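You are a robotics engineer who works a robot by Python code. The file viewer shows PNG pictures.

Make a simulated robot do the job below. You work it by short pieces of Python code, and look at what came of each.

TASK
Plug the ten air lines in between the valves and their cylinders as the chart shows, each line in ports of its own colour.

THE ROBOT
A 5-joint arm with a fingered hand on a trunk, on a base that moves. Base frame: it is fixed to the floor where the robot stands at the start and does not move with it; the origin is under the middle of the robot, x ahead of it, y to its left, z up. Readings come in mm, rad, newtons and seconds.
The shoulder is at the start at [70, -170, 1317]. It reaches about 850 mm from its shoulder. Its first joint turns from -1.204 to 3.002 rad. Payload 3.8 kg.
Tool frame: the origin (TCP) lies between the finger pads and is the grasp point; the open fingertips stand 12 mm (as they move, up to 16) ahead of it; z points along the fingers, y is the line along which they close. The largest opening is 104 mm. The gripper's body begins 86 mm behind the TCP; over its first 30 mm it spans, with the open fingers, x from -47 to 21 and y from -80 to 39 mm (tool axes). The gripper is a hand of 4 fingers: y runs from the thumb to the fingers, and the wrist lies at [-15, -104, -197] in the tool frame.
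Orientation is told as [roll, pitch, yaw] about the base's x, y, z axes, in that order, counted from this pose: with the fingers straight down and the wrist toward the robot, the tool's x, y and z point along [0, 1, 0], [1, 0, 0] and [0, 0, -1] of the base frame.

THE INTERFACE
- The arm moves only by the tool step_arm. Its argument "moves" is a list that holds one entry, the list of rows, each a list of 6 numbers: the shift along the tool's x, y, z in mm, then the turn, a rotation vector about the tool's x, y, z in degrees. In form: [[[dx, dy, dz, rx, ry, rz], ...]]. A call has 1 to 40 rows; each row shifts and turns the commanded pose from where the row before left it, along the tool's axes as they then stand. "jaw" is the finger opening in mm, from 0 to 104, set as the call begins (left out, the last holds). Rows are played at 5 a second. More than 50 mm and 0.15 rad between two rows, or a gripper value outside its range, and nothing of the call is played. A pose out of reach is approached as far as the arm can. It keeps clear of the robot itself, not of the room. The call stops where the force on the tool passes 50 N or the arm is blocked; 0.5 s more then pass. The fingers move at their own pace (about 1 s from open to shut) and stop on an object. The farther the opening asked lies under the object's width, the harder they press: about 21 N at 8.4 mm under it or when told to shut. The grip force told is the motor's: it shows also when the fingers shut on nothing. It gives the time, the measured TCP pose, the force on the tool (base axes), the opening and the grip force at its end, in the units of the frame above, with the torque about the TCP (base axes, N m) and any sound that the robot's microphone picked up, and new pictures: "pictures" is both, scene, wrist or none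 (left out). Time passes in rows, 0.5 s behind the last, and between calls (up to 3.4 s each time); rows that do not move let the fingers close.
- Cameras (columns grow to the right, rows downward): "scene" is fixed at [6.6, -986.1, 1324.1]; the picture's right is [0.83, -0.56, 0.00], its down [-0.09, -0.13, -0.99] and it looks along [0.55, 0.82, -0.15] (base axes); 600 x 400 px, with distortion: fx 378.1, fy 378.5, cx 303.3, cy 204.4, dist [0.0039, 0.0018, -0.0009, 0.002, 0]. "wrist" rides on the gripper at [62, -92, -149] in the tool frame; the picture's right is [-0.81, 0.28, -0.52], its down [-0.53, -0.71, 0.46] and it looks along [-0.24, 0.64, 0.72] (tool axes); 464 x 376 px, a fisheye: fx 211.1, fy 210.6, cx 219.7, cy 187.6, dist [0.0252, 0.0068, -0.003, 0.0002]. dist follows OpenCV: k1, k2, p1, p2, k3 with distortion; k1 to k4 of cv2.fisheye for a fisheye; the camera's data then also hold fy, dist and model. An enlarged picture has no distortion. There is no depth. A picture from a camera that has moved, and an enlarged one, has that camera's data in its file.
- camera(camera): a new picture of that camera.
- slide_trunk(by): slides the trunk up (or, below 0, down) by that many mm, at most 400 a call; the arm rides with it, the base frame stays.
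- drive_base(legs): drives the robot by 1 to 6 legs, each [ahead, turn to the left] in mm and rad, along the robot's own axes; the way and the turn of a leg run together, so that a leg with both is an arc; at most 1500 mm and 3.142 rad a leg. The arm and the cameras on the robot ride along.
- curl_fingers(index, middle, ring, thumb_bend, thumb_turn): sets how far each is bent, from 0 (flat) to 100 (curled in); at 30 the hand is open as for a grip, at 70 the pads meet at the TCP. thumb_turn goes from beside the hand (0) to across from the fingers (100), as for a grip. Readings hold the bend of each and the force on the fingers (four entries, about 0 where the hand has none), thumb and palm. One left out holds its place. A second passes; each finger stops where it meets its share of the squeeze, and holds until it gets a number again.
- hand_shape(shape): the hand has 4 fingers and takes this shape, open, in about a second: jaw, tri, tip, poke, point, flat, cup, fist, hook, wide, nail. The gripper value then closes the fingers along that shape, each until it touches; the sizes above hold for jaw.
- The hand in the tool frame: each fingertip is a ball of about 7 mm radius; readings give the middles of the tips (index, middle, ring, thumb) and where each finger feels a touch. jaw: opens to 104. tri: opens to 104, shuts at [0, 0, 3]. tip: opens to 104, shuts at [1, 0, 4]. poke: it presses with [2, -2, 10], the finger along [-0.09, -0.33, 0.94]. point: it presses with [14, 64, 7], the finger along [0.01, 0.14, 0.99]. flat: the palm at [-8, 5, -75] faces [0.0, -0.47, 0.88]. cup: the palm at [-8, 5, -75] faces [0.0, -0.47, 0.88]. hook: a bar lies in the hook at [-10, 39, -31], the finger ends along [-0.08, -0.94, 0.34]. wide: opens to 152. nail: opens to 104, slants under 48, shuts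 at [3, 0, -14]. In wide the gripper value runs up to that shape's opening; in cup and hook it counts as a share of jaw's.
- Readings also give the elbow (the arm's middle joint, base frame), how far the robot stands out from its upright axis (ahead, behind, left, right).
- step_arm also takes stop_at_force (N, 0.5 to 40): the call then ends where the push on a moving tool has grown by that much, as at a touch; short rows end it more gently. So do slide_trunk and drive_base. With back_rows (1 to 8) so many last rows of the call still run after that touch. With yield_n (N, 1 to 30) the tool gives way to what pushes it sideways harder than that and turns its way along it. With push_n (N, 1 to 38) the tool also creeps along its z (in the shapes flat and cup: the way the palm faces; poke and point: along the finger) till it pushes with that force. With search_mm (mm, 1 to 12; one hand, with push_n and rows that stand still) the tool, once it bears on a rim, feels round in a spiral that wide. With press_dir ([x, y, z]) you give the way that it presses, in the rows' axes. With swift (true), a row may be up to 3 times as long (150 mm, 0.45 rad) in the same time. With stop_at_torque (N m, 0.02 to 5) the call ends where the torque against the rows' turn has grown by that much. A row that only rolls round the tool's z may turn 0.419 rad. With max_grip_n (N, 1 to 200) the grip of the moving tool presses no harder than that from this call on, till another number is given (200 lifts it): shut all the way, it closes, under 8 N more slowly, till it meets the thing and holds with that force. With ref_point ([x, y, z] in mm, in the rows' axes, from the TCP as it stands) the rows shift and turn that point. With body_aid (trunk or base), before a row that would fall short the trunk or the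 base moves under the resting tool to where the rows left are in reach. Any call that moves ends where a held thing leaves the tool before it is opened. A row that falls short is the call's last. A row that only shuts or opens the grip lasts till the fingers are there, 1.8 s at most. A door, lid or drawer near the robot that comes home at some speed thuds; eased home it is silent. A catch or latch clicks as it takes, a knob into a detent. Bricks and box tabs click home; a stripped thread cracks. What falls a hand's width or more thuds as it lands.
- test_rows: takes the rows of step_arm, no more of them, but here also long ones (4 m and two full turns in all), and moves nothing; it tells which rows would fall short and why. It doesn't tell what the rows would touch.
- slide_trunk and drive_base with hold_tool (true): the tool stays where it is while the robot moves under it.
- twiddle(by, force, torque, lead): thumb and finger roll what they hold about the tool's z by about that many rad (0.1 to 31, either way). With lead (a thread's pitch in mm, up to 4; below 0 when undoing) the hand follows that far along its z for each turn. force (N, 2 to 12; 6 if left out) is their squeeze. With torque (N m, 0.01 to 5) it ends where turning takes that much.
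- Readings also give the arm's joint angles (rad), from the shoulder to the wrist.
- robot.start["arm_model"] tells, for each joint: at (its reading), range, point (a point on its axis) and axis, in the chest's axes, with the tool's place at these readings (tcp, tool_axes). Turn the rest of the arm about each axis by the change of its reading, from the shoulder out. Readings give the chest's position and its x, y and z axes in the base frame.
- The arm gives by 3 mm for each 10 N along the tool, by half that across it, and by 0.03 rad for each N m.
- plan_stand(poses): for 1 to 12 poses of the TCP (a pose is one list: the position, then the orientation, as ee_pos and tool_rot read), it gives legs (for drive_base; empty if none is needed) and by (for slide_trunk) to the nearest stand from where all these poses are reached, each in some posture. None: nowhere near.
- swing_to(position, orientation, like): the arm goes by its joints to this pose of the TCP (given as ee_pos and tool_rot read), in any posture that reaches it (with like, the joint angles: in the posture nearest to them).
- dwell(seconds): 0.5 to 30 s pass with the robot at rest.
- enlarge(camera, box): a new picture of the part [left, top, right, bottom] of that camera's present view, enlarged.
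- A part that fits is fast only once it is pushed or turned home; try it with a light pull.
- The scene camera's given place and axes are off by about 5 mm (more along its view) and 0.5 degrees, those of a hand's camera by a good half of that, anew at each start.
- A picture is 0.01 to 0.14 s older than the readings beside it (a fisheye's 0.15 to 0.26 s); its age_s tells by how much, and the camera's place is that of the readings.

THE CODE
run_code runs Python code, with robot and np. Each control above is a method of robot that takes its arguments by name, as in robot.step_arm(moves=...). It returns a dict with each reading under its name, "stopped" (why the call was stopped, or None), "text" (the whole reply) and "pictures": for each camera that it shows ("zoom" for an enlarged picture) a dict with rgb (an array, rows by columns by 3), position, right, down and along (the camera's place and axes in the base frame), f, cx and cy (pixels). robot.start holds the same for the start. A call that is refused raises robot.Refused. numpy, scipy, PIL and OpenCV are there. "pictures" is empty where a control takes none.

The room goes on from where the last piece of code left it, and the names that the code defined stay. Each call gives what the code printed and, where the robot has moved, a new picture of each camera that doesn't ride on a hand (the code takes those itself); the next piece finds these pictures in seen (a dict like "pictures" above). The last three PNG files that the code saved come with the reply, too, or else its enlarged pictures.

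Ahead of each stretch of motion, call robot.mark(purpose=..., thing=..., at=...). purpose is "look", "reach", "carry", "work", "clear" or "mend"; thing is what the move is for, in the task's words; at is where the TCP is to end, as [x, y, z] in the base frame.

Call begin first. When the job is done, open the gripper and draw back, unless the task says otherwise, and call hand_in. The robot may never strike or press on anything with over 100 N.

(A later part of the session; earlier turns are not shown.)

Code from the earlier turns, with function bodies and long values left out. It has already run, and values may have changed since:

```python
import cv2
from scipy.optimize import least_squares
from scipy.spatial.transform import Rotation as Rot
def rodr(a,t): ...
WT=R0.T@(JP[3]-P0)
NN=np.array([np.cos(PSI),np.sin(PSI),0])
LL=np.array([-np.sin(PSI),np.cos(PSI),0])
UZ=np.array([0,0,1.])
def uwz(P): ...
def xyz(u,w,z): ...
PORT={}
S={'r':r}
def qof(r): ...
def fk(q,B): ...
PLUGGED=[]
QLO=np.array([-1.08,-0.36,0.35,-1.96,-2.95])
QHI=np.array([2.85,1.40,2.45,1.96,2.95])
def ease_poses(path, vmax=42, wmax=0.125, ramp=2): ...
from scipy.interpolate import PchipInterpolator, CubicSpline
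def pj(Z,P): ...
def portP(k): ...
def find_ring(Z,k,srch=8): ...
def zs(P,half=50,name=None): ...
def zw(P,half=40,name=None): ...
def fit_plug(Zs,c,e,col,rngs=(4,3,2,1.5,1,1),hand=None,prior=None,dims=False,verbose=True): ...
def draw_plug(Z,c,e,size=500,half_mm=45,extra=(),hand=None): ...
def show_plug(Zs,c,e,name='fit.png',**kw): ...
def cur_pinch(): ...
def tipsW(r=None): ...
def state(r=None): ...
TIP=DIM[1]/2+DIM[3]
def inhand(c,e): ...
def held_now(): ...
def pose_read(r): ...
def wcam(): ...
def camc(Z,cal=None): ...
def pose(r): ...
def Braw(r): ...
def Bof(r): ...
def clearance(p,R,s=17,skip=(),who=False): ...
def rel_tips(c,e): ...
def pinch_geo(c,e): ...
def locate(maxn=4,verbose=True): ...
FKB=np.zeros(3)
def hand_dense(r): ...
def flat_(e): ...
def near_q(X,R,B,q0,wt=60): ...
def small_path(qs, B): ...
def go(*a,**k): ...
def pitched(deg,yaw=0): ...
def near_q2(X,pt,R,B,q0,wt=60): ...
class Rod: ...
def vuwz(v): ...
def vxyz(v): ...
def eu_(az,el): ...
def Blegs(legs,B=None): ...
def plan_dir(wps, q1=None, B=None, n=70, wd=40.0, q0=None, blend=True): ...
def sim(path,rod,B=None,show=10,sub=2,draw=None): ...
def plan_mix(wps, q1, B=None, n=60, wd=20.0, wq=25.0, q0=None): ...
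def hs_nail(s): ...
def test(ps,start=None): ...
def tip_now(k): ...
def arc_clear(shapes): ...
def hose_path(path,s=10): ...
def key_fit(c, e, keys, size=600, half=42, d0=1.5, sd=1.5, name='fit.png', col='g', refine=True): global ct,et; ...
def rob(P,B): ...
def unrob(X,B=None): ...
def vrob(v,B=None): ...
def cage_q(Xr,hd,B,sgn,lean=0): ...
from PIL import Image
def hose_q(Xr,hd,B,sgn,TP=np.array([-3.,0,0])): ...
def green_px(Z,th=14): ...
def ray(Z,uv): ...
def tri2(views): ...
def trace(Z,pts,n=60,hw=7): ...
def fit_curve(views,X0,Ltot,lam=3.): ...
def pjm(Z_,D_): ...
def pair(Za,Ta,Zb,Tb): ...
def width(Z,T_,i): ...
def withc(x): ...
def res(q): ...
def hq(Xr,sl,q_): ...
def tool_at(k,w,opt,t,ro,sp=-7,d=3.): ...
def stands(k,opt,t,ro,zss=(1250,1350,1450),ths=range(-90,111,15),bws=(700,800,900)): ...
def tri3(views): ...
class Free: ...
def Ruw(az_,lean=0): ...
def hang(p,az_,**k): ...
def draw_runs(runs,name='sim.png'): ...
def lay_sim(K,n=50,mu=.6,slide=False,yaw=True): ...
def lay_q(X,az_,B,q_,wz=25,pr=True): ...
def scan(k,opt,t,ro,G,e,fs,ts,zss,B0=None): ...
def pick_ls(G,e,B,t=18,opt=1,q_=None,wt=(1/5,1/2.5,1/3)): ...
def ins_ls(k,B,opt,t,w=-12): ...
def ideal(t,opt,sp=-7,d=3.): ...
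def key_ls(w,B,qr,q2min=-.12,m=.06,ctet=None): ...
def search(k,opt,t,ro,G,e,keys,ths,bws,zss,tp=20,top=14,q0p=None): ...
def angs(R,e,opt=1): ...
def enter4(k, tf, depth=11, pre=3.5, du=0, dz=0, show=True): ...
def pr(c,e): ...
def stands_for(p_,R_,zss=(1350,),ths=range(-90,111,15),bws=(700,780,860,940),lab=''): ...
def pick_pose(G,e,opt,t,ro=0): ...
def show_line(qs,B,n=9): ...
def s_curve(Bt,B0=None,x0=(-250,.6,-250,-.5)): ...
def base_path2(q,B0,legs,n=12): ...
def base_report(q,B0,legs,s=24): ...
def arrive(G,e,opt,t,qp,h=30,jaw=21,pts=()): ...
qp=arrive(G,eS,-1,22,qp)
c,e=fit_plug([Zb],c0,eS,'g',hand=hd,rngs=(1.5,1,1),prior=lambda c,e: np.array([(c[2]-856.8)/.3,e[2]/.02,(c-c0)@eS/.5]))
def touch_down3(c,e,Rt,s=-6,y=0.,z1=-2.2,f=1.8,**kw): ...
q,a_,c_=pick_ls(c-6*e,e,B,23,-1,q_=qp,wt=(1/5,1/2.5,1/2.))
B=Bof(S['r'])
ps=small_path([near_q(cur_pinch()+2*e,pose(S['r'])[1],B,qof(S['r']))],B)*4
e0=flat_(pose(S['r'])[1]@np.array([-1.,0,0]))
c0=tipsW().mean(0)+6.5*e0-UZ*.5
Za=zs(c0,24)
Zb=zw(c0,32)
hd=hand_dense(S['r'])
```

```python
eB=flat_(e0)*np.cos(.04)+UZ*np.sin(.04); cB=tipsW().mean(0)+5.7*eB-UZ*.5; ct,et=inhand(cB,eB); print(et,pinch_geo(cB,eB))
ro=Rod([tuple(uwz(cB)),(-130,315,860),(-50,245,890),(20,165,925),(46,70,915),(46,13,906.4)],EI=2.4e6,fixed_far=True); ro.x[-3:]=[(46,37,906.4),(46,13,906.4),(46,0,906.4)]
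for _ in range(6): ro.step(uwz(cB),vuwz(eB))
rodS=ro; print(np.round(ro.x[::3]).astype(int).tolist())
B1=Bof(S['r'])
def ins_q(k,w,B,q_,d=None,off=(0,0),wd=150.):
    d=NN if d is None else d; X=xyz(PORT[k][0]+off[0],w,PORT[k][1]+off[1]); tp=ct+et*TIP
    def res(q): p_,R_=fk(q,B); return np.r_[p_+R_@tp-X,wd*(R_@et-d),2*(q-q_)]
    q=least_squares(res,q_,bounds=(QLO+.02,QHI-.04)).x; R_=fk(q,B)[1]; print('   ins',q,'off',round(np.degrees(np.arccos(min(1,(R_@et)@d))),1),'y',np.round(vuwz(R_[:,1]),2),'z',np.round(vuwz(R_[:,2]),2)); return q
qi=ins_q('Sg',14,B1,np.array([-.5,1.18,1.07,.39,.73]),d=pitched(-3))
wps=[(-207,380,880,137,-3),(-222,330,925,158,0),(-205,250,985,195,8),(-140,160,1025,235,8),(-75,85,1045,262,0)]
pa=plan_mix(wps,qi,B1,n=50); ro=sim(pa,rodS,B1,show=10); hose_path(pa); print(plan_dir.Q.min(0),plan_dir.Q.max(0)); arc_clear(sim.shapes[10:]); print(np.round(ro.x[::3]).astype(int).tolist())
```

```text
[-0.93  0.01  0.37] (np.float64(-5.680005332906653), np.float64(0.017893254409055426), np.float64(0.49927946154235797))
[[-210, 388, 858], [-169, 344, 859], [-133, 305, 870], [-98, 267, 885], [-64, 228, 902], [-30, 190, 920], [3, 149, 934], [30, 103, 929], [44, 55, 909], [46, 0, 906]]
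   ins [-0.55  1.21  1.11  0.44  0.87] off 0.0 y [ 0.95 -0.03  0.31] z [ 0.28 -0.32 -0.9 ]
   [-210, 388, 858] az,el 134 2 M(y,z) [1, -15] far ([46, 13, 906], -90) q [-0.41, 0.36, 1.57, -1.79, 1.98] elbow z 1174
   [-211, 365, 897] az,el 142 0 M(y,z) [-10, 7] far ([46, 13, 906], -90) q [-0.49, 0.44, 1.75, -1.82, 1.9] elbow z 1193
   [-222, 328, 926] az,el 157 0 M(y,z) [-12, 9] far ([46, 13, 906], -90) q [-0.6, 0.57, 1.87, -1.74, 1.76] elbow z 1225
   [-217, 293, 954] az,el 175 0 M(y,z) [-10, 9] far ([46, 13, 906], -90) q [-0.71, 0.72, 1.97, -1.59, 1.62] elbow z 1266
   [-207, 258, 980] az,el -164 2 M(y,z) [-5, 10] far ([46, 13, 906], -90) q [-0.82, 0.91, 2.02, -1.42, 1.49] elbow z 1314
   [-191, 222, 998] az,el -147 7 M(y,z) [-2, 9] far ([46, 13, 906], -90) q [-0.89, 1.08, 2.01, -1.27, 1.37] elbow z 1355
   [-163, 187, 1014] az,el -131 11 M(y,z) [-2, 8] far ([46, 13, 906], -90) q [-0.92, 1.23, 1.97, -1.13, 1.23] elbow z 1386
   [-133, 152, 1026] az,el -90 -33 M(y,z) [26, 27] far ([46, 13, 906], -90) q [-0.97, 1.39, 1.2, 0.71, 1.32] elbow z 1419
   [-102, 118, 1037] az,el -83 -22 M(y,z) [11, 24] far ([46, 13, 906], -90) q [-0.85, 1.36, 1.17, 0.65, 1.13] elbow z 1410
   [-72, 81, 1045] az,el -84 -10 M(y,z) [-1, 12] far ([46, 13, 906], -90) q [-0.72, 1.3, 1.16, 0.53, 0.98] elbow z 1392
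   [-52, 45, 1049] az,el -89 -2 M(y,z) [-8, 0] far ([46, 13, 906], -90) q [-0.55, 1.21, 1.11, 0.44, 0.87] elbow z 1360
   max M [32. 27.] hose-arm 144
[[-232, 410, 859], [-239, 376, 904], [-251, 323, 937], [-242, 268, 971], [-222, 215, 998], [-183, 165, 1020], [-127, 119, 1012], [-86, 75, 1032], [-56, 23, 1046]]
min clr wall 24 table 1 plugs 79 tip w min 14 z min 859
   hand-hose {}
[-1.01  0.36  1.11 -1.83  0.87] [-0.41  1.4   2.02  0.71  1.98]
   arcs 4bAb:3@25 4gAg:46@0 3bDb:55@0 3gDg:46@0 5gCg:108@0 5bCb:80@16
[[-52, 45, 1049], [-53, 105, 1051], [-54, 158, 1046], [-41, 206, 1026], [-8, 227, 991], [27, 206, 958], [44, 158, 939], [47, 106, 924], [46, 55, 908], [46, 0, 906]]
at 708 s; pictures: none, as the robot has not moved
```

```python
def plan_q4(wps,q1,B,q4s,n=50,wd=30.,q0=None):
    # plug centre on a smooth curve, wrist bend prescribed, direction as near as the rest allows
    q0=qof(S['r']) if q0 is None else q0; p,R=fk(q0,B); X=[uwz(p+R@ct)]; E=[vuwz(R@et)]
    for w in wps: X.append(np.array(w[:3],float)); E.append(eu_(*w[3:5]))
    p,R=fk(q1,B); X.append(uwz(p+R@ct)); E.append(vuwz(R@et)); X=np.array(X); E=np.array(E); Q4=np.r_[q0[3],q4s,q1[3]]
    d=np.r_[0,np.cumsum(np.linalg.norm(np.diff(X,axis=0),axis=1)+60*np.linalg.norm(np.diff(E,axis=0),axis=1)+60*abs(np.diff(Q4)))]; d/=d[-1]
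    fx=PchipInterpolator(d,X); fe=PchipInterpolator(d,E); f4=PchipInterpolator(d,Q4); Q=[]; q=q0
    for s in np.linspace(0,1,n):
        Xs=xyz(*fx(s)); es=vxyz(fe(s)/np.linalg.norm(fe(s))); qq=q
        def res(q): p2,R2=fk(q,B); return np.r_[(p2+R2@ct-Xs),wd*(R2@et-es),200*(q[3]-f4(s)),2*(q-qq)]
        q=least_squares(res,np.clip(q,QLO+.03,QHI-.04),bounds=(QLO+.02,QHI-.03)).x; Q.append(q)
    plan_dir.Q=Q=np.array(Q); out=[fk(q,B) for q in Q]; pm,Rm=pose(S['r']); dp=pm-out[0][0]; dR=Rot.from_matrix(Rm@out[0][1].T).as_rotvec()
    return [(a+dp*(1-i/(n-1)),Rot.from_rotvec(dR*(1-i/(n-1))).as_matrix()@b) for i,(a,b) in enumerate(out)]
wps=[(-207,380,880,137,-3),(-222,330,925,158,0),(-205,250,975,198,0),(-150,170,1003,235,0),(-85,95,1028,262,0)]
pa=plan_q4(wps,qi,B1,[-1.84,-1.72,-1.35,-.7,.02],n=60); ro=sim(pa,rodS,B1,show=12); hose_path(pa); print(plan_dir.Q.min(0),plan_dir.Q.max(0),abs(np.diff(plan_dir.Q,axis=0)).max(0)); arc_clear(sim.shapes[10:])
ps=ease_poses(pa,vmax=26,wmax=.1,ramp=2); print(len(ps),test(ps)[:200])
```

```text
[-210, 388, 858] az,el 134 2 M(y,z) [1, -15] far ([46, 13, 906], -90) q [-0.41, 0.36, 1.57, -1.79, 1.98] elbow z 1174
   [-210, 368, 896] az,el 140 0 M(y,z) [-11, 7] far ([46, 13, 906], -90) q [-0.49, 0.43, 1.75, -1.82, 1.94] elbow z 1193
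   [-222, 333, 923] az,el 156 0 M(y,z) [-11, 8] far ([46, 13, 906], -90) q [-0.6, 0.56, 1.87, -1.73, 1.77] elbow z 1224
   [-219, 301, 946] az,el 171 0 M(y,z) [-10, 9] far ([46, 13, 906], -90) q [-0.69, 0.68, 1.94, -1.61, 1.64] elbow z 1256
   [-211, 269, 965] az,el -171 1 M(y,z) [-7, 10] far ([46, 13, 906], -90) q [-0.78, 0.83, 1.99, -1.46, 1.52] elbow z 1294
   [-201, 239, 980] az,el -158 1 M(y,z) [-5, 10] far ([46, 13, 906], -90) q [-0.87, 0.99, 1.99, -1.28, 1.5] elbow z 1336
   [-183, 211, 990] az,el -144 0 M(y,z) [-3, 10] far ([46, 13, 906], -90) q [-0.98, 1.19, 1.96, -1.06, 1.52] elbow z 1382
   [-159, 183, 996] az,el -128 1 M(y,z) [0, 10] far ([46, 13, 906], -90) q [-1.05, 1.37, 1.88, -0.82, 1.47] elbow z 1419
   [-134, 153, 995] az,el -112 2 M(y,z) [2, 9] far ([46, 13, 906], -90) q [-0.99, 1.37, 1.75, -0.59, 1.19] elbow z 1416
   [-108, 125, 1000] az,el -103 0 M(y,z) [-2, 9] far ([46, 13, 906], -90) q [-0.92, 1.37, 1.61, -0.32, 1.08] elbow z 1414
   [-85, 98, 1014] az,el -97 -3 M(y,z) [-5, 8] far ([46, 13, 906], -90) q [-0.85, 1.37, 1.45, -0.04, 1.06] elbow z 1411
   [-68, 71, 1037] az,el -90 -4 M(y,z) [-4, 7] far ([46, 13, 906], -90) q [-0.77, 1.36, 1.3, 0.22, 0.99] elbow z 1407
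   [-52, 45, 1049] az,el -89 -3 M(y,z) [-6, 2] far ([46, 13, 906], -90) q [-0.55, 1.21, 1.11, 0.44, 0.87] elbow z 1360
   max M [11. 15.] hose-arm 144
[[-232, 410, 859], [-242, 371, 907], [-250, 313, 941], [-239, 257, 969], [-217, 207, 987], [-179, 159, 996], [-133, 112, 997], [-94, 73, 1009], [-64, 34, 1038]]
min clr wall 24 table 1 plugs 79 tip w min 14 z min 859
   hand-hose {}
[-1.06  0.36  1.11 -1.84  0.87] [-0.41  1.37  1.99  0.44  2.01] [0.06 0.05 0.05 0.06 0.07]
   arcs 4bAb:3@22 4gAg:46@0 3bDb:55@0 3gDg:46@0 5gCg:108@36 5bCb:65@37
30 every row is in reach
fingertips at the last pose, as now bent (base frame): [[824.0, -111.0, 1053.0], [823.0, -140.0, 1091.0], [838.0, -144.0, 1102.0], [826.0, -136.0, 1047.0]]
at 708 s; pictures: scene
```

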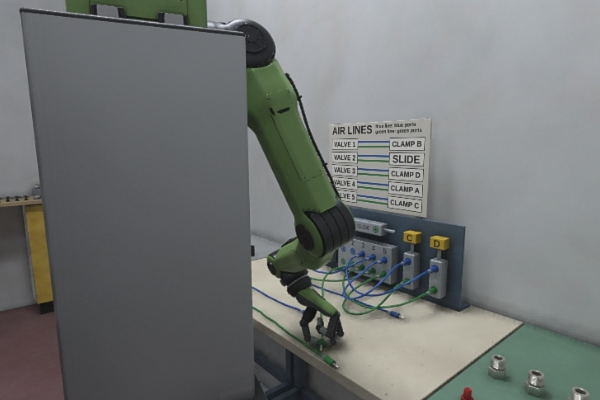

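```python
robot.mark(purpose='carry',thing='green air line to the slide',at=[float(v) for v in pa[-1][0]])
r=go(ps); state(); locate()
c,e=held_now(); Za=zs(c,24); Zb=zw(c,32); hd=hand_dense(S['r']); show_plug([Za,Zb],c,e,name='fit.png',size=700,hand=hd,half_mm=42,extra=list(tipsW())+[portP('Sg')])
Image.fromarray(robot.camera(camera='wrist')['pictures']['wrist']['rgb']).resize((928,752)).save('w.png')
```

```text
t 714.5 stop: None uwz [ -46.46   42.57 1035.64] F(u,w,z) [-0.21 -0.98  0.4 ] w 9.0 gf 7.3 q [-0.56  1.21  1.1   0.44  0.87] zs 1480.5 {}
   err(u,w,z) [ 1.18 -0.26 -2.23] deg [-0.04  0.05 -0.03] 30 rows
   tips [2.9, 11.1, -14.2] [1.7, -12.7, -14.7] ff [6.4, 0.0, 0.0, 0.0, 6.7, 0.0] bend [74.0, 100.0, 100.0, 50.0, 100.0] touch [[2.0, 5.2, -12.4], None, None, [2.3, -8.7, -14.1]] T [0.01, -0.02, 0.03]
   locate ['1g', 'Bb', 'Bg'] corr(u,w,z) [-1.98 -0.31  1.12] res 0.07 read- [ 0.7 -0.1  0.7] fk- [ 0.1 -0.6  2.9]
at 720 s; pictures: scene, fit.png, w.png
```

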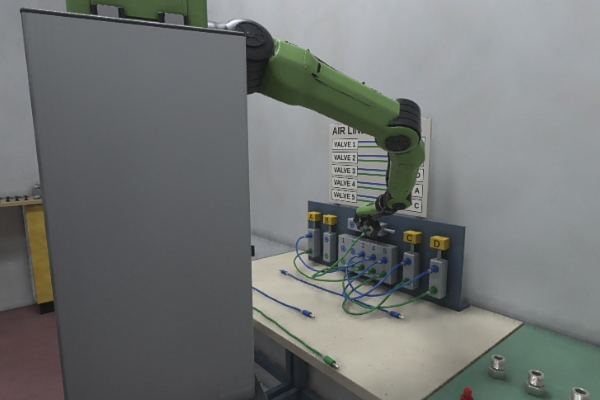

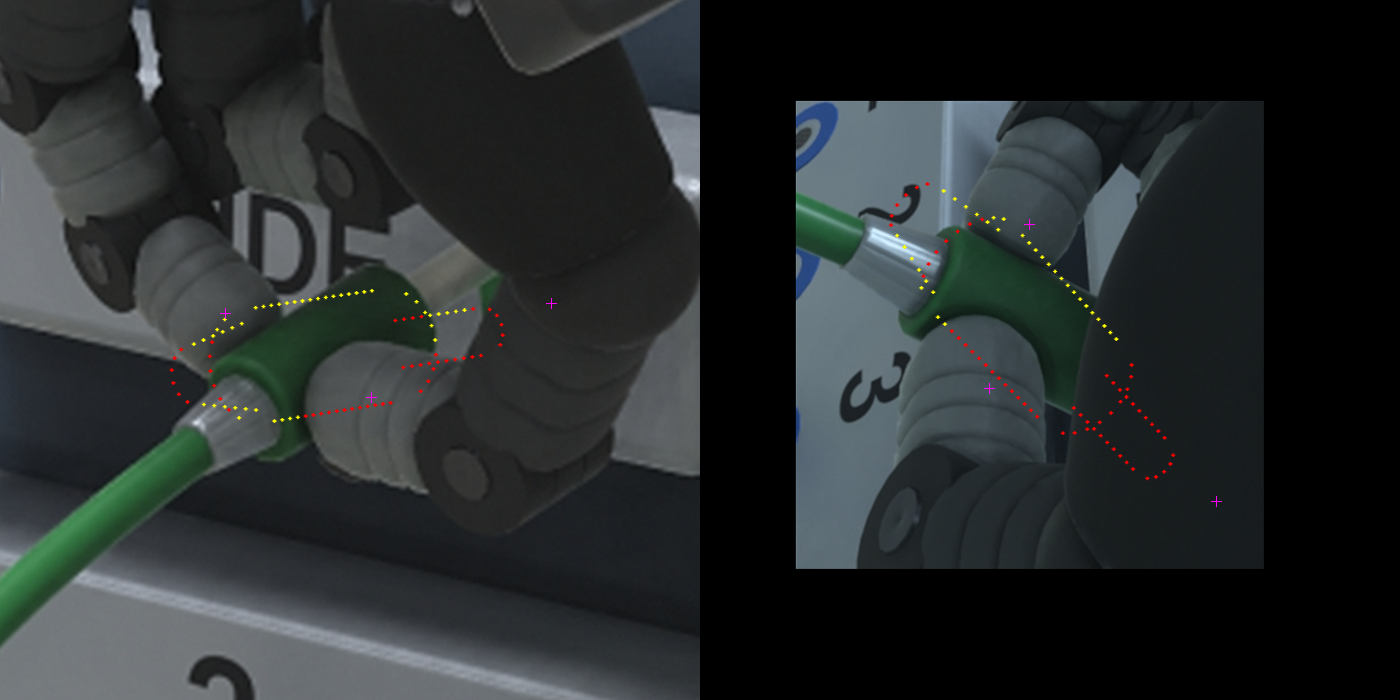

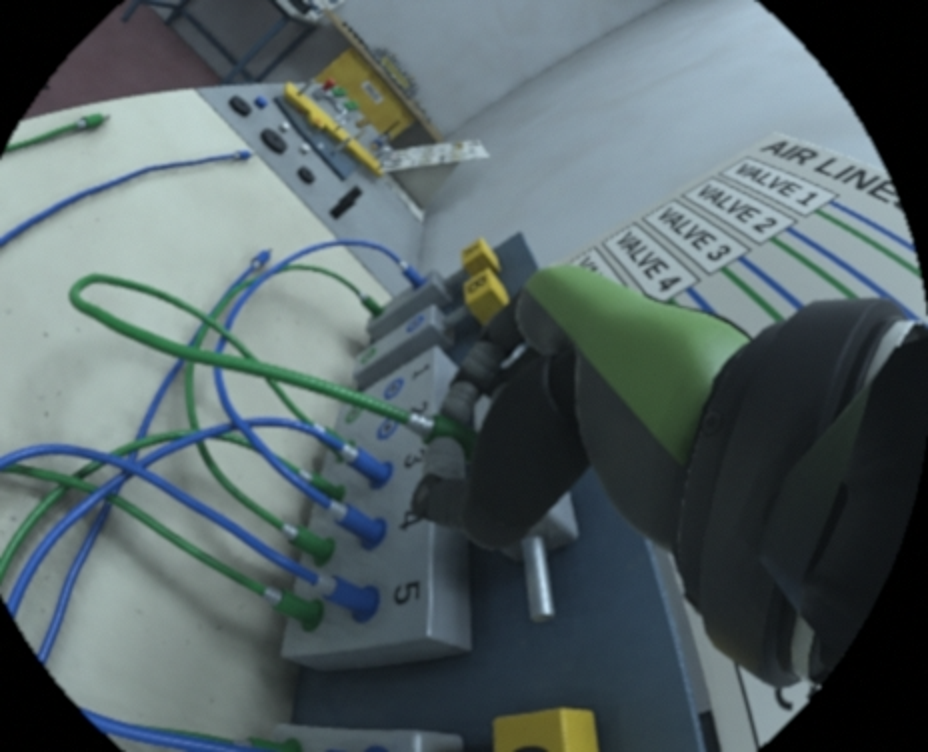

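```python
c,e=key_fit(c,e,[(0,-23.6,193,449),(0,-12.8,255,411),(0,12.8,400,311),(1,-23.6,858,244),(1,-12.8,930,282)],size=700,half=42,d0=1.5,sd=1.5); print(tip_now('Sg'))
p_,R_=pose(S['r']); print(np.round(clearance(p_,R_,9)),clearance(p_,R_,9,who=True))
```

```text
key res [-1.  1. -1. -2. -1.  1. -2. -0.  4.  3.  2. -5.] [-1.    0.05 -0.03] [-3.8 -1.2  2.4]
   c [ -52.79   44.58 1047.05] e [-0.09 -0.93  0.35] et [-1.    0.05 -0.04] s,y,d [-3.6 -0.3  3.2]
(array([-3.72, 15.95, 10.21]), array([-0.09, -0.93,  0.35]))
[ 23. 187.  78.] (18, 7, 7)
at 720 s; pictures: fit.png
```

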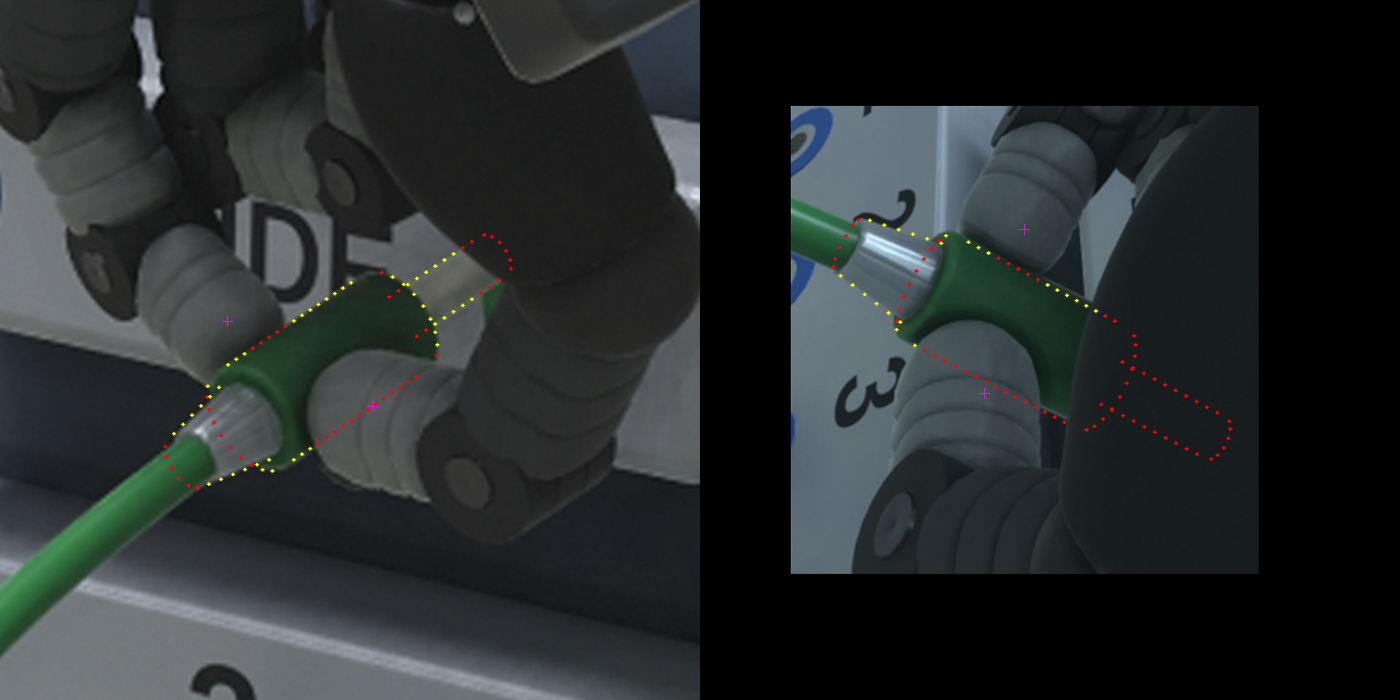

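```python
for tf in (26,30,34,38): ps=enter4('Sg',tf,pre=5); print('      roll',np.round(vuwz(ps[-1][1][:,1]),2))
p_,R_=pose(S['r']); H=hs_nail(9); Zx=zs(p_+R_@H[17,:3],20); im=cv2.resize(Zx['rgb'],None,fx=2,fy=2)
for i in (0,1,2,3,6,7,8,11,12,13,14,15,16,17,18,19):
    X=p_+R_@H[i,:3]; uv=(pj(Zx,X)+.25)*2; cv2.circle(im,(int(uv[0]),int(uv[1])),int(H[i,3]*2*Zx['f']/np.linalg.norm(X-camc(Zx)[0])),(255,0,255),1); cv2.putText(im,str(i),(int(uv[0]),int(uv[1])),0,.5,(255,255,0))
Image.fromarray(im).save('z.png')
```

```text
turn 10.6 off-axis at entry 32.5 end q [-0.52  1.2   1.11  0.31  0.78] clr [ 11. 189.  78.] full [  5. 189.  78.] (12, 7, 7) hand tilt 25.9
      roll [ 0.96 -0.05  0.27]
   turn 16.7 off-axis at entry 36.4 end q [-0.57  1.24  1.21  0.14  0.74] clr [ 13. 192.  81.] full [  7. 192.  81.] (12, 7, 7) hand tilt 29.9
      roll [ 0.98 -0.05  0.17]
   turn 22.0 off-axis at entry 40.1 end q [-0.59  1.26  1.28  0.01  0.69] clr [ 14. 194.  82.] full [  7. 194.  82.] (14, 7, 6) hand tilt 33.9
      roll [ 0.99 -0.05  0.1 ]
   turn 27.0 off-axis at entry 43.6 end q [-0.59  1.26  1.33 -0.11  0.62] clr [ 15. 194.  82.] full [  8. 194.  82.] (14, 1, 0) hand tilt 37.8
      roll [ 1.   -0.05  0.04]
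at 720 s; pictures: z.png
```

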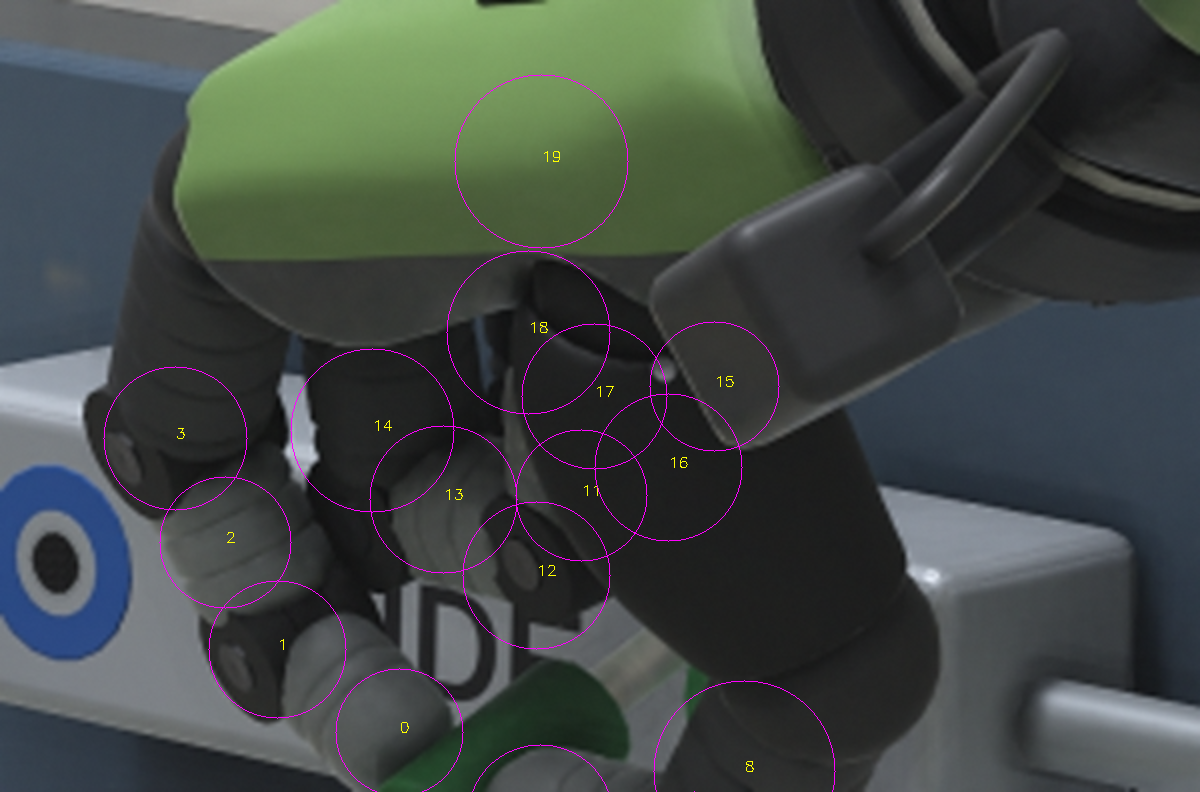

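```python
def tip_to(k,off,n=4,f=4):
    B=Bof(S['r']); R=pose(S['r'])[1]; q=qof(S['r']); tp=ct+et*TIP; c,e=held_now(); T0=c+e*TIP; X1=portP(k)+vxyz(off); qs=[]
    for i in range(n): g=(i+1)/n; q=near_q2(T0+(X1-T0)*(g*g*(3-2*g)*.5+.5*g),tp,R,B,q); qs.append(q)
    ps=small_path(qs,B); print('   clr',np.round(clearance(*ps[-1],9,skip=(k,)))); r=go(ps,stop_at_force=f); state(); locate(); return r
def meas7(col,k,d0=3.,sd=1.,rngs=(3,2,1.5,1,1),half=36):
    global ct,et,Za,Zb
    c,e=held_now(); Za=zs(c,20); Zb=zw(c,30); hd=hand_dense(S['r'])
    def pr(c,e): s,y,d=pinch_geo(c,e); return np.array([(d-d0)/sd,(y-.1)/1.])
    c,e=fit_plug([Za,Zb],c,e,col,hand=hd,prior=pr,rngs=rngs,verbose=False); ct,et=inhand(c,e)
    print('   et',et,'e',np.round(vuwz(e),3),'off-axis',round(float(np.degrees(np.arccos(e@NN))),1),'s,y,d',np.round(pinch_geo(c,e),1),'TIP',tip_now(k)[0]); show_plug([Za,Zb],c,e,name='fit.png',size=700,hand=hd,half_mm=half,extra=list(tipsW())+[portP(k)]); return c,e
tip_to('Sg',(.4,4.5,-2.6)); c,e=meas7('g','Sg')
```

```text
clr [  7. 170.  61.]
t 720.9 stop: None uwz [ -39.26   29.58 1022.17] F(u,w,z) [-0.52  0.76 -0.6 ] w 9.4 gf 7.4 q [-0.44  1.1   1.05  0.39  0.74] zs 1481.3 {}
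   err(u,w,z) [ 2.27  0.81 -0.31] deg [ 0.15 -0.23 -0.05] 4 rows
   tips [4.2, 11.2, -13.9] [3.7, -12.9, -14.9] ff [5.2, 0.0, 0.0, 0.0, 5.8, 0.1] bend [74.0, 100.0, 100.0, 50.0, 100.0] touch [[3.2, 6.3, -11.8], None, None, [3.9, -6.8, -12.9]] T [-0.02, -0.01, 0.02]
   locate ['1b', 'Bb', 'Bg'] corr(u,w,z) [-3.54 -0.36 -0.34] res 0.05 read- [0.6 0.7 2.7] fk- [1.1 1.1 2.8]
   et [-0.99  0.14 -0.02] e [-0.09 -0.91  0.42] off-axis 25.1 s,y,d [-4.5 -1.9  2. ] TIP [ 0.54  6.03 -2.92]
at 721 s; pictures: scene, fit.png
```

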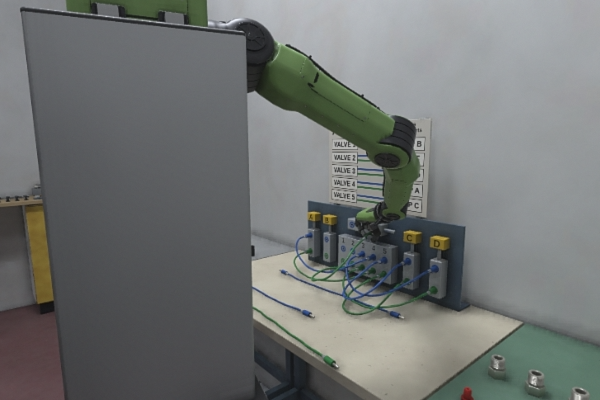

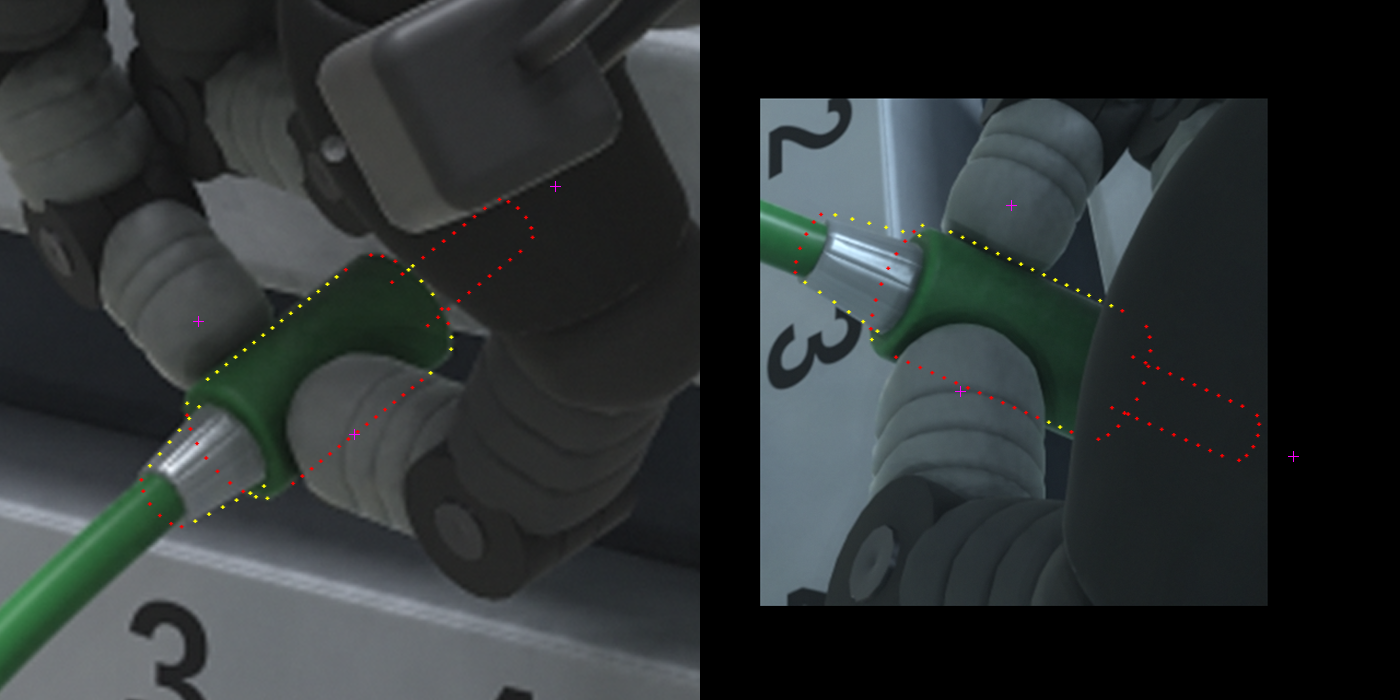

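```python
def locate2(keys,show=None):
    r=S['r']; r.pop('corr',None); Wc=wcam(); o,M=camc(Wc); obs=[]; hd=hand_dense(r); ims=[]
    for k in keys:
        P=portP(k)
        if k not in PLUGGED:
            Z=zw(P,39); x=find_ring(Z,k,8)
            if not x or x[0]<.7: x=find_ring(Z,k,16)
            if x and x[0]>.75: obs.append((k,P,camc(Z)[1]@x[2],.15))
        else:
            c0=P-NN*13.; Z=zw(c0,30); los=(c0-o)/np.linalg.norm(c0-o)
            c1,e1=fit_plug([Z],c0,NN,k[1],hand=hd,prior=lambda c,e: np.r_[(c-c0)@los/.05,np.cross(e,NN)/.03],rngs=(4,3,2,1.5,1,1),verbose=False); X=c1+e1*13; obs.append((k,P,(X-o)/np.linalg.norm(X-o),.3)); ims.append(draw_plug(Z,c1,e1,size=300,half_mm=30))
    p0=pose(r)[0]; prev=((pose_read(r)[0]-p0)+(fk(qof(r),Braw(r))[0]+FKB-p0))/3
    def res(x):
        Rr=Rot.from_rotvec(x[3:]).as_matrix(); return np.concatenate([np.cross(P-o-x[:3],Rr@d)/sd for k,P,d,sd in obs]+[(x[:3]-prev)/1.3,x[3:]/.002])
    x=least_squares(res,np.zeros(6),x_scale=[1,1,1,.005,.005,.005],loss='soft_l1',f_scale=2).x; r['corr']=S['corr']=x
    print('   locate2',[k for k,*_ in obs],'corr(u,w,z)',np.array([x[:3]@LL,-x[:3]@NN,x[2]]),'res',np.round(np.linalg.norm(res(x)[:-6].reshape(-1,3),axis=1)*[o_[3] for o_ in obs],2))
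    if ims and show: Image.fromarray(np.hstack(ims)).save(show)
locate2(['1b','2b','1g','Bb','Bg','3b','4b','5b','5g','4g'],show='a.png'); c,e=meas7('g','Sg')
```

```text
locate2 ['1b', 'Bb', 'Bg', '3b', '4b', '5b', '5g', '4g'] corr(u,w,z) [-2.46 -0.96 -0.27] res [0.23 0.12 0.1  0.9  0.67 0.77 0.8  0.3 ]
   et [-0.99  0.11 -0.06] e [-0.12 -0.89  0.44] off-axis 27.0 s,y,d [-4.9 -1.8  2.7] TIP [ 0.52  5.28 -2.57]
at 721 s; pictures: a.png, fit.png
```

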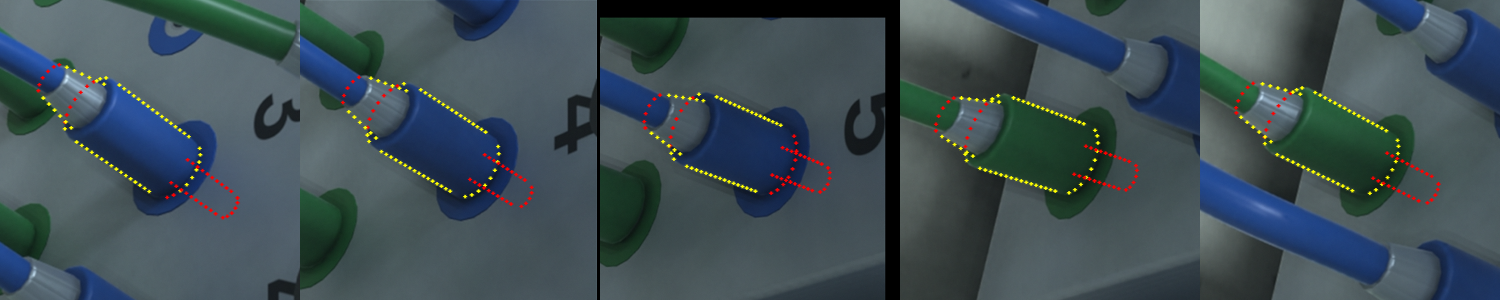

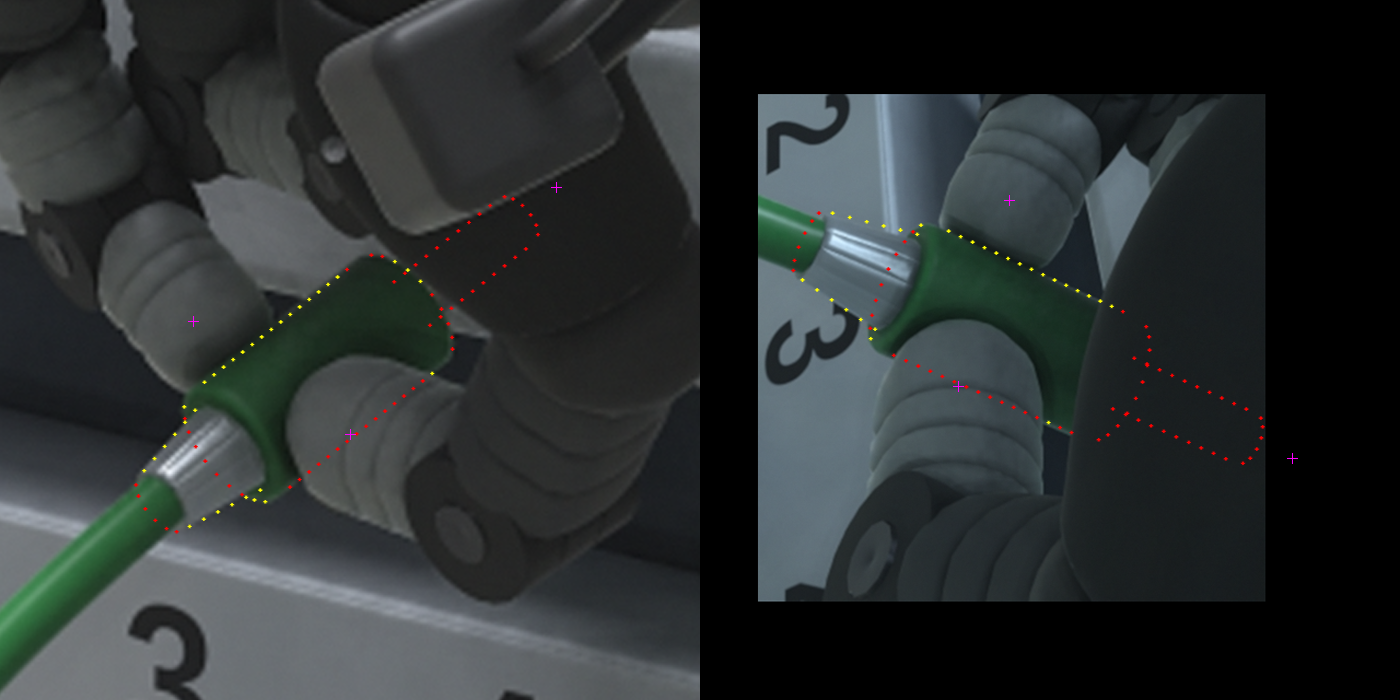

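```python
s0=pinch_geo(c,e)[0]; Gp=c+e*s0; e=eu_(np.degrees(np.arctan2(vuwz(e)[1],vuwz(e)[0])),24.5); e=vxyz(e); c=Gp-e*s0; ct,et=inhand(c,e); print(et,tip_now('Sg'))
B=Bof(S['r']); q=qof(S['r'])
for pit in (20,15,12,9,6):
    for w in (5,-2):
        qi=ins_q('Sg',w,B,q,d=pitched(pit,-3),wd=100.); p_,R_=fk(qi,B); print(pit,w,np.round(clearance(p_,R_,9,skip=('Sg',))),clearance(p_,R_,9,skip=('Sg',),who=True))
```

```text
[-0.99  0.1  -0.03] (array([ 0.47,  4.89, -3.41]), array([-0.12, -0.9 ,  0.41]))
   ins [-0.41  1.09  0.96  0.56  0.77] off 3.7 y [ 0.9  -0.04  0.43] z [ 0.39 -0.35 -0.85]
20 5 [ 12. 174.  64.] (17, 7, 7)
   ins [-0.39  1.08  0.94  0.56  0.75] off 5.0 y [ 0.9  -0.05  0.44] z [ 0.39 -0.37 -0.84]
20 -2 [  8. 174.  63.] (17, 7, 7)
   ins [-0.39  1.08  0.92  0.63  0.83] off 5.6 y [ 0.88 -0.08  0.47] z [ 0.43 -0.3  -0.85]
15 5 [ 13. 176.  67.] (17, 7, 7)
   ins [-0.37  1.07  0.9   0.62  0.82] off 6.9 y [ 0.87 -0.09  0.48] z [ 0.43 -0.32 -0.84]
15 -2 [  8. 176.  66.] (16, 7, 7)
   ins [-0.38  1.07  0.89  0.67  0.87] off 6.7 y [ 0.86 -0.11  0.5 ] z [ 0.46 -0.27 -0.84]
12 5 [ 13. 177.  68.] (17, 7, 7)
   ins [-0.35  1.06  0.87  0.66  0.87] off 8.0 y [ 0.85 -0.12  0.51] z [ 0.46 -0.29 -0.84]
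12 -2 [  9. 177.  67.] (16, 7, 7)
   ins [-0.35  1.05  0.86  0.71  0.91] off 7.7 y [ 0.83 -0.14  0.53] z [ 0.49 -0.24 -0.84]
9 5 [ 13. 178.  70.] (17, 7, 7)
   ins [-0.33  1.05  0.84  0.71  0.91] off 9.0 y [ 0.83 -0.15  0.54] z [ 0.49 -0.26 -0.83]
9 -2 [  9. 178.  69.] (16, 7, 7)
   ins [-0.33  1.04  0.82  0.76  0.95] off 8.7 y [ 0.81 -0.17  0.56] z [ 0.53 -0.21 -0.82]
6 5 [ 13. 179.  72.] (17, 7, 7)
   ins [-0.31  1.03  0.8   0.75  0.95] off 10.0 y [ 0.8  -0.18  0.57] z [ 0.53 -0.23 -0.82]
6 -2 [  9. 179.  71.] (16, 7, 7)
at 721 s; pictures: none, as the robot has not moved
```

```python
for pit in (14,10,5,0):
    qi=ins_q('Sg',3,B,q,d=pitched(pit,0),wd=100.); p_,R_=fk(qi,B); e_=R_@et; print(pit,np.round(vuwz(e_),2),round(np.degrees(np.arccos(e_@NN)),1),np.round(clearance(p_,R_,9,skip=('Sg',))),'wrist',np.round(uwz(p_+R_@WT)))
for dz_,f_,tn in ((0,-30,0),(0,0,-.04),(0,30,0),(0,0,.04),(-25,0,0)):
    B_=Blegs([(f_,tn)]); B_[3]+=dz_; qi=ins_q('Sg',3,B_,q,d=pitched(8,0),wd=100.); e_=fk(qi,B_)[1]@et; print(dz_,f_,tn,np.round(vuwz(e_),2),round(np.degrees(np.arccos(e_@NN)),1))
```

```text
ins [-0.41  1.09  0.93  0.62  0.84] off 8.2 y [ 0.88 -0.07  0.46] z [ 0.42 -0.3  -0.85]
14 [-0.12 -0.94  0.31] 19.4 [ 14. 177.  68.] wrist [-223.   88. 1157.]
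   ins [-0.38  1.07  0.89  0.68  0.89] off 9.8 y [ 0.86 -0.11  0.5 ] z [ 0.46 -0.26 -0.85]
10 [-0.15 -0.96  0.25] 16.9 [ 14. 179.  70.] wrist [-227.   86. 1153.]
   ins [-0.34  1.05  0.83  0.76  0.96] off 11.5 y [ 0.82 -0.16  0.56] z [ 0.52 -0.21 -0.83]
5 [-0.18 -0.97  0.17] 14.3 [ 14. 181.  73.] wrist [-233.   83. 1146.]
   ins [-0.29  1.02  0.75  0.84  1.02] off 13.1 y [ 0.76 -0.22  0.61] z [ 0.58 -0.16 -0.8 ]
0 [-0.21 -0.97  0.08] 13.1 [ 13. 182.  76.] wrist [-238.   81. 1137.]
   ins [-0.23  0.99  0.81  0.71  0.86] off 14.4 y [ 0.78 -0.16  0.61] z [ 0.55 -0.29 -0.78]
0 -30 0 [-0.23 -0.95  0.22] 18.7
   ins [-0.29  1.01  0.87  0.71  0.87] off 13.3 y [ 0.79 -0.15  0.59] z [ 0.54 -0.27 -0.79]
0 0 -0.04 [-0.21 -0.95  0.22] 17.8
   ins [-0.51  1.15  0.93  0.69  0.98] off 6.5 y [ 0.91 -0.11  0.41] z [ 0.39 -0.19 -0.9 ]
0 30 0 [-0.09 -0.98  0.2 ] 12.8
   ins [-0.44  1.12  0.86  0.7   0.97] off 7.8 y [ 0.88 -0.11  0.45] z [ 0.42 -0.21 -0.88]
0 0 0.04 [-0.12 -0.97  0.21] 13.8
   ins [-0.45  1.17  0.94  0.7   1.01] off 6.8 y [ 0.88 -0.1   0.47] z [ 0.44 -0.19 -0.88]
-25 0 0 [-0.1  -0.98  0.2 ] 12.8
at 721 s; pictures: none, as the robot has not moved
```

```python
def enter5(k,tf=None,ey=None,low=.7,sched=((1.7,0),(2.3,.2),(3.,.4),(4.1,.6),(5.8,.8),(7.8,.93),(10,1)),show=True):
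    B=Bof(S['r']); c,e=held_now(); s0=pinch_geo(c,e)[0]; L=TIP-s0; P=portP(k); p,R=pose(S['r']); q=qof(S['r']); tp=ct+et*TIP; gp=ct+et*s0; T0=c+e*TIP; qs=[]
    side=e-NN*(e@NN); side/=np.linalg.norm(side); M0=P-side*low; w0=(P-T0)@NN
    R1=R
    if tf is not None:
        ey=(R.T@NN)[1] if ey is None else ey; ef=np.array([np.sign(et[0])*np.cos(np.radians(tf)),ey,np.sin(np.radians(tf))]); ef/=np.linalg.norm(ef)
        def res(q_): p_,R_=fk(q_,B); return np.r_[p_+R_@gp-(P+NN*(10-L)),150*(R_@ef-NN),3*(q_-q)]
        R1=fk(least_squares(res,q,bounds=(QLO+.02,QHI-.03)).x,B)[1]
    rv=Rot.from_matrix(R1@R.T).as_rotvec()
    for w in (min(w0,2.5),0): q=near_q2(M0-e*w/(e@NN),tp,R,B,q); qs.append(q)
    ax=np.cross(e,NN); ang=np.arcsin(np.linalg.norm(ax)); ax/=np.linalg.norm(ax)
    for dep,f in sched:
        d=rodr(ax,ang*f)@e; piv=P+NN*min(dep/2,1.5); q=near_q2(piv+d*(dep-min(dep/2,1.5))-d*L,gp,Rot.from_rotvec(rv*f).as_matrix()@R,B,q); qs.append(q)
    ps=small_path(qs,B); pe=(ps[-1][0]+NN*(18.3-sched[-1][0]),ps[-1][1])
    if show: print('   turn',round(np.degrees(np.linalg.norm(rv)),1),'off-axis',round(np.degrees(ang),1),'end q',q,'min clr',np.round(np.min([clearance(*p_,9,skip=(k,)) for p_ in ps],0)),'full',np.round(clearance(*pe,9,skip=(k,))),clearance(*pe,9,skip=(k,),who=True),'NN in tool',ps[-1][1].T@NN)
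    return ps
ps=enter5('Sg',tf=26,ey=-.03)
robot.mark(purpose='work',thing='green plug into the slide',at=[float(v) for v in ps[-1][0]+NN*8])
r=go(ps,stop_at_force=5); state(); locate()
c,e=held_now(); Gp=c+e*pinch_geo(c,e)[0]; e2=(portP('Sg')+NN*1.5-Gp); e2/=np.linalg.norm(e2); c2=Gp+e2*4.7; ct,et=inhand(c2,e2); c,e=meas7('g','Sg',rngs=(5,4,3,2,1.5,1,1))
```

```text
turn 6.6 off-axis 25.6 end q [-0.46  1.15  1.02  0.46  0.69] min clr [  4. 170.  61.] full [  5. 188.  77.] (12, 7, 7) NN in tool [-0.9  -0.03  0.44]
t 723.7 stop: stopped in row 9: the force on the tool changed by as much as was asked; the commanded pose now lies on the row's line, as far along as the tool got uwz [ -42.22   23.44 1037.17] F(u,w,z) [-0.34  0.54 -0.8 ] w 9.0 gf 13.5 q [-0.47  1.15  1.03  0.46  0.71] zs 1478.1 {}
   err(u,w,z) [ 3.98  6.13 -2.91] deg [ 0.31  1.27 -0.27] 9 rows
   tips [3.0, 11.4, -13.6] [4.4, -13.0, -14.5] ff [10.1, 0.0, 0.0, 0.0, 11.4, 0.0] bend [74.0, 100.0, 100.0, 50.0, 100.0] touch [[0.6, 5.9, -9.8], None, None, [0.8, -7.9, -8.8]] T [0.0, 0.01, -0.02]
   locate ['2b', '1g', 'Bb'] corr(u,w,z) [-4.23 -1.25 -0.09] res 0.13 read- [0.7 0.6 0.4] fk- [0.1 0.1 1.9]
   et [-0.98 -0.    0.22] e [-0.05 -0.98  0.2 ] off-axis 12.0 s,y,d [-2.3 -0.4  5.1] TIP [ 0.44 -1.62  1.29]
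at 728 s; pictures: scene, fit.png
```

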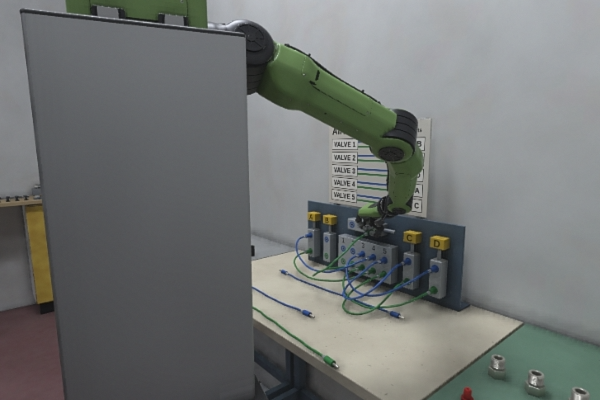

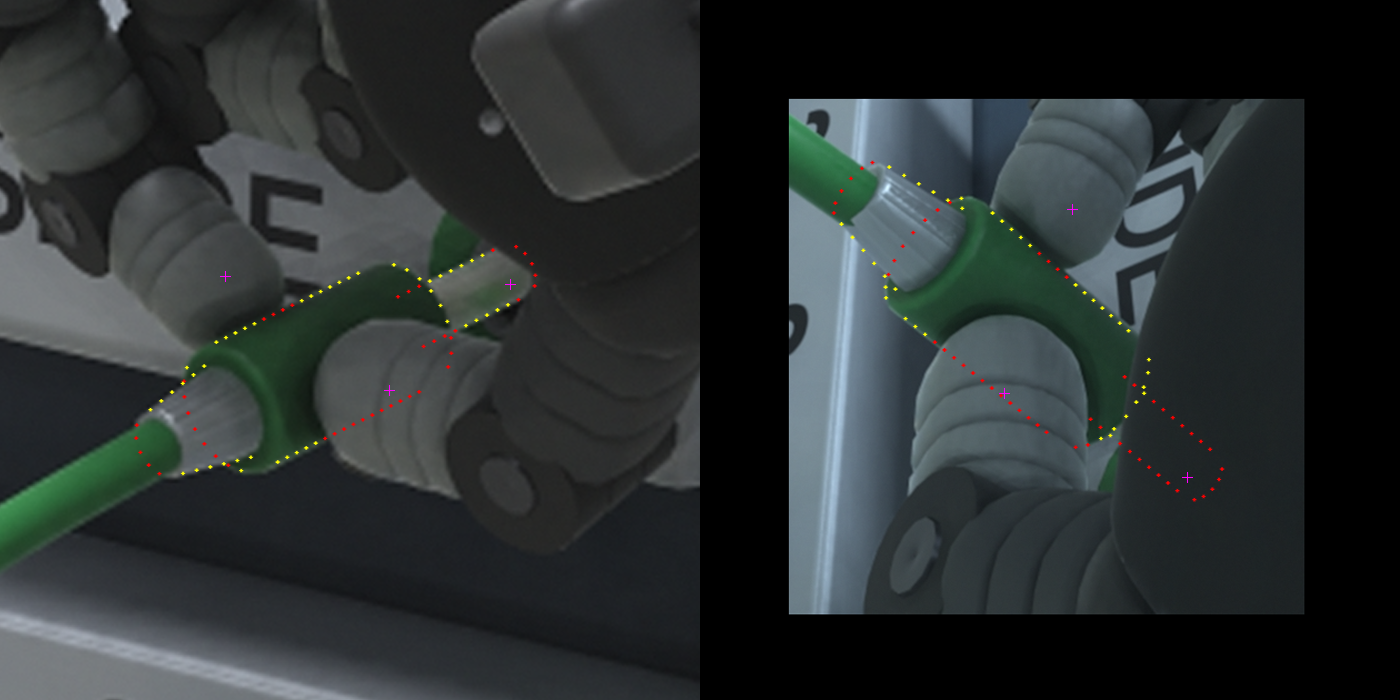

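```python
P=portP('Sg'); Z=zs(P-NN*4,6); im=cv2.resize(Z['rgb'],None,fx=2,fy=2,interpolation=cv2.INTER_CUBIC); im=np.clip((im/255.)**.7*255,0,255).astype(np.uint8); im2=im.copy()
for rr in (3.4,6,11.5):
    for a in np.arange(0,360,8): uv=(pj(Z,P+rr*(LL*np.cos(np.radians(a))+UZ*np.sin(np.radians(a))))+.25)*2; cv2.circle(im2,(int(uv[0]),int(uv[1])),2,(255,0,0),-1)
Image.fromarray(np.vstack([im[100:700],im2[100:700]])).save('a.png'); print(im.shape)
locate2(['1b','2b','1g','Bb','Bg','3b','4b','5b','5g','4g']); c,e=meas7('g','Sg',d0=4)
```

```text
(792, 1200, 3)
   locate2 ['2b', '1g', 'Bb', 'Bg', '3b', '4b', '5b', '5g', '4g'] corr(u,w,z) [-3.13 -1.89 -0.68] res [0.09 0.13 0.18 0.21 0.16 0.96 0.83 4.12 6.07]
   et [-0.98  0.03  0.19] e [-0.04 -0.97  0.24] off-axis 14.0 s,y,d [-0.7 -1.7  3.8] TIP [ 0.56 -0.36  2.39]
at 734 s; pictures: a.png, fit.png
```

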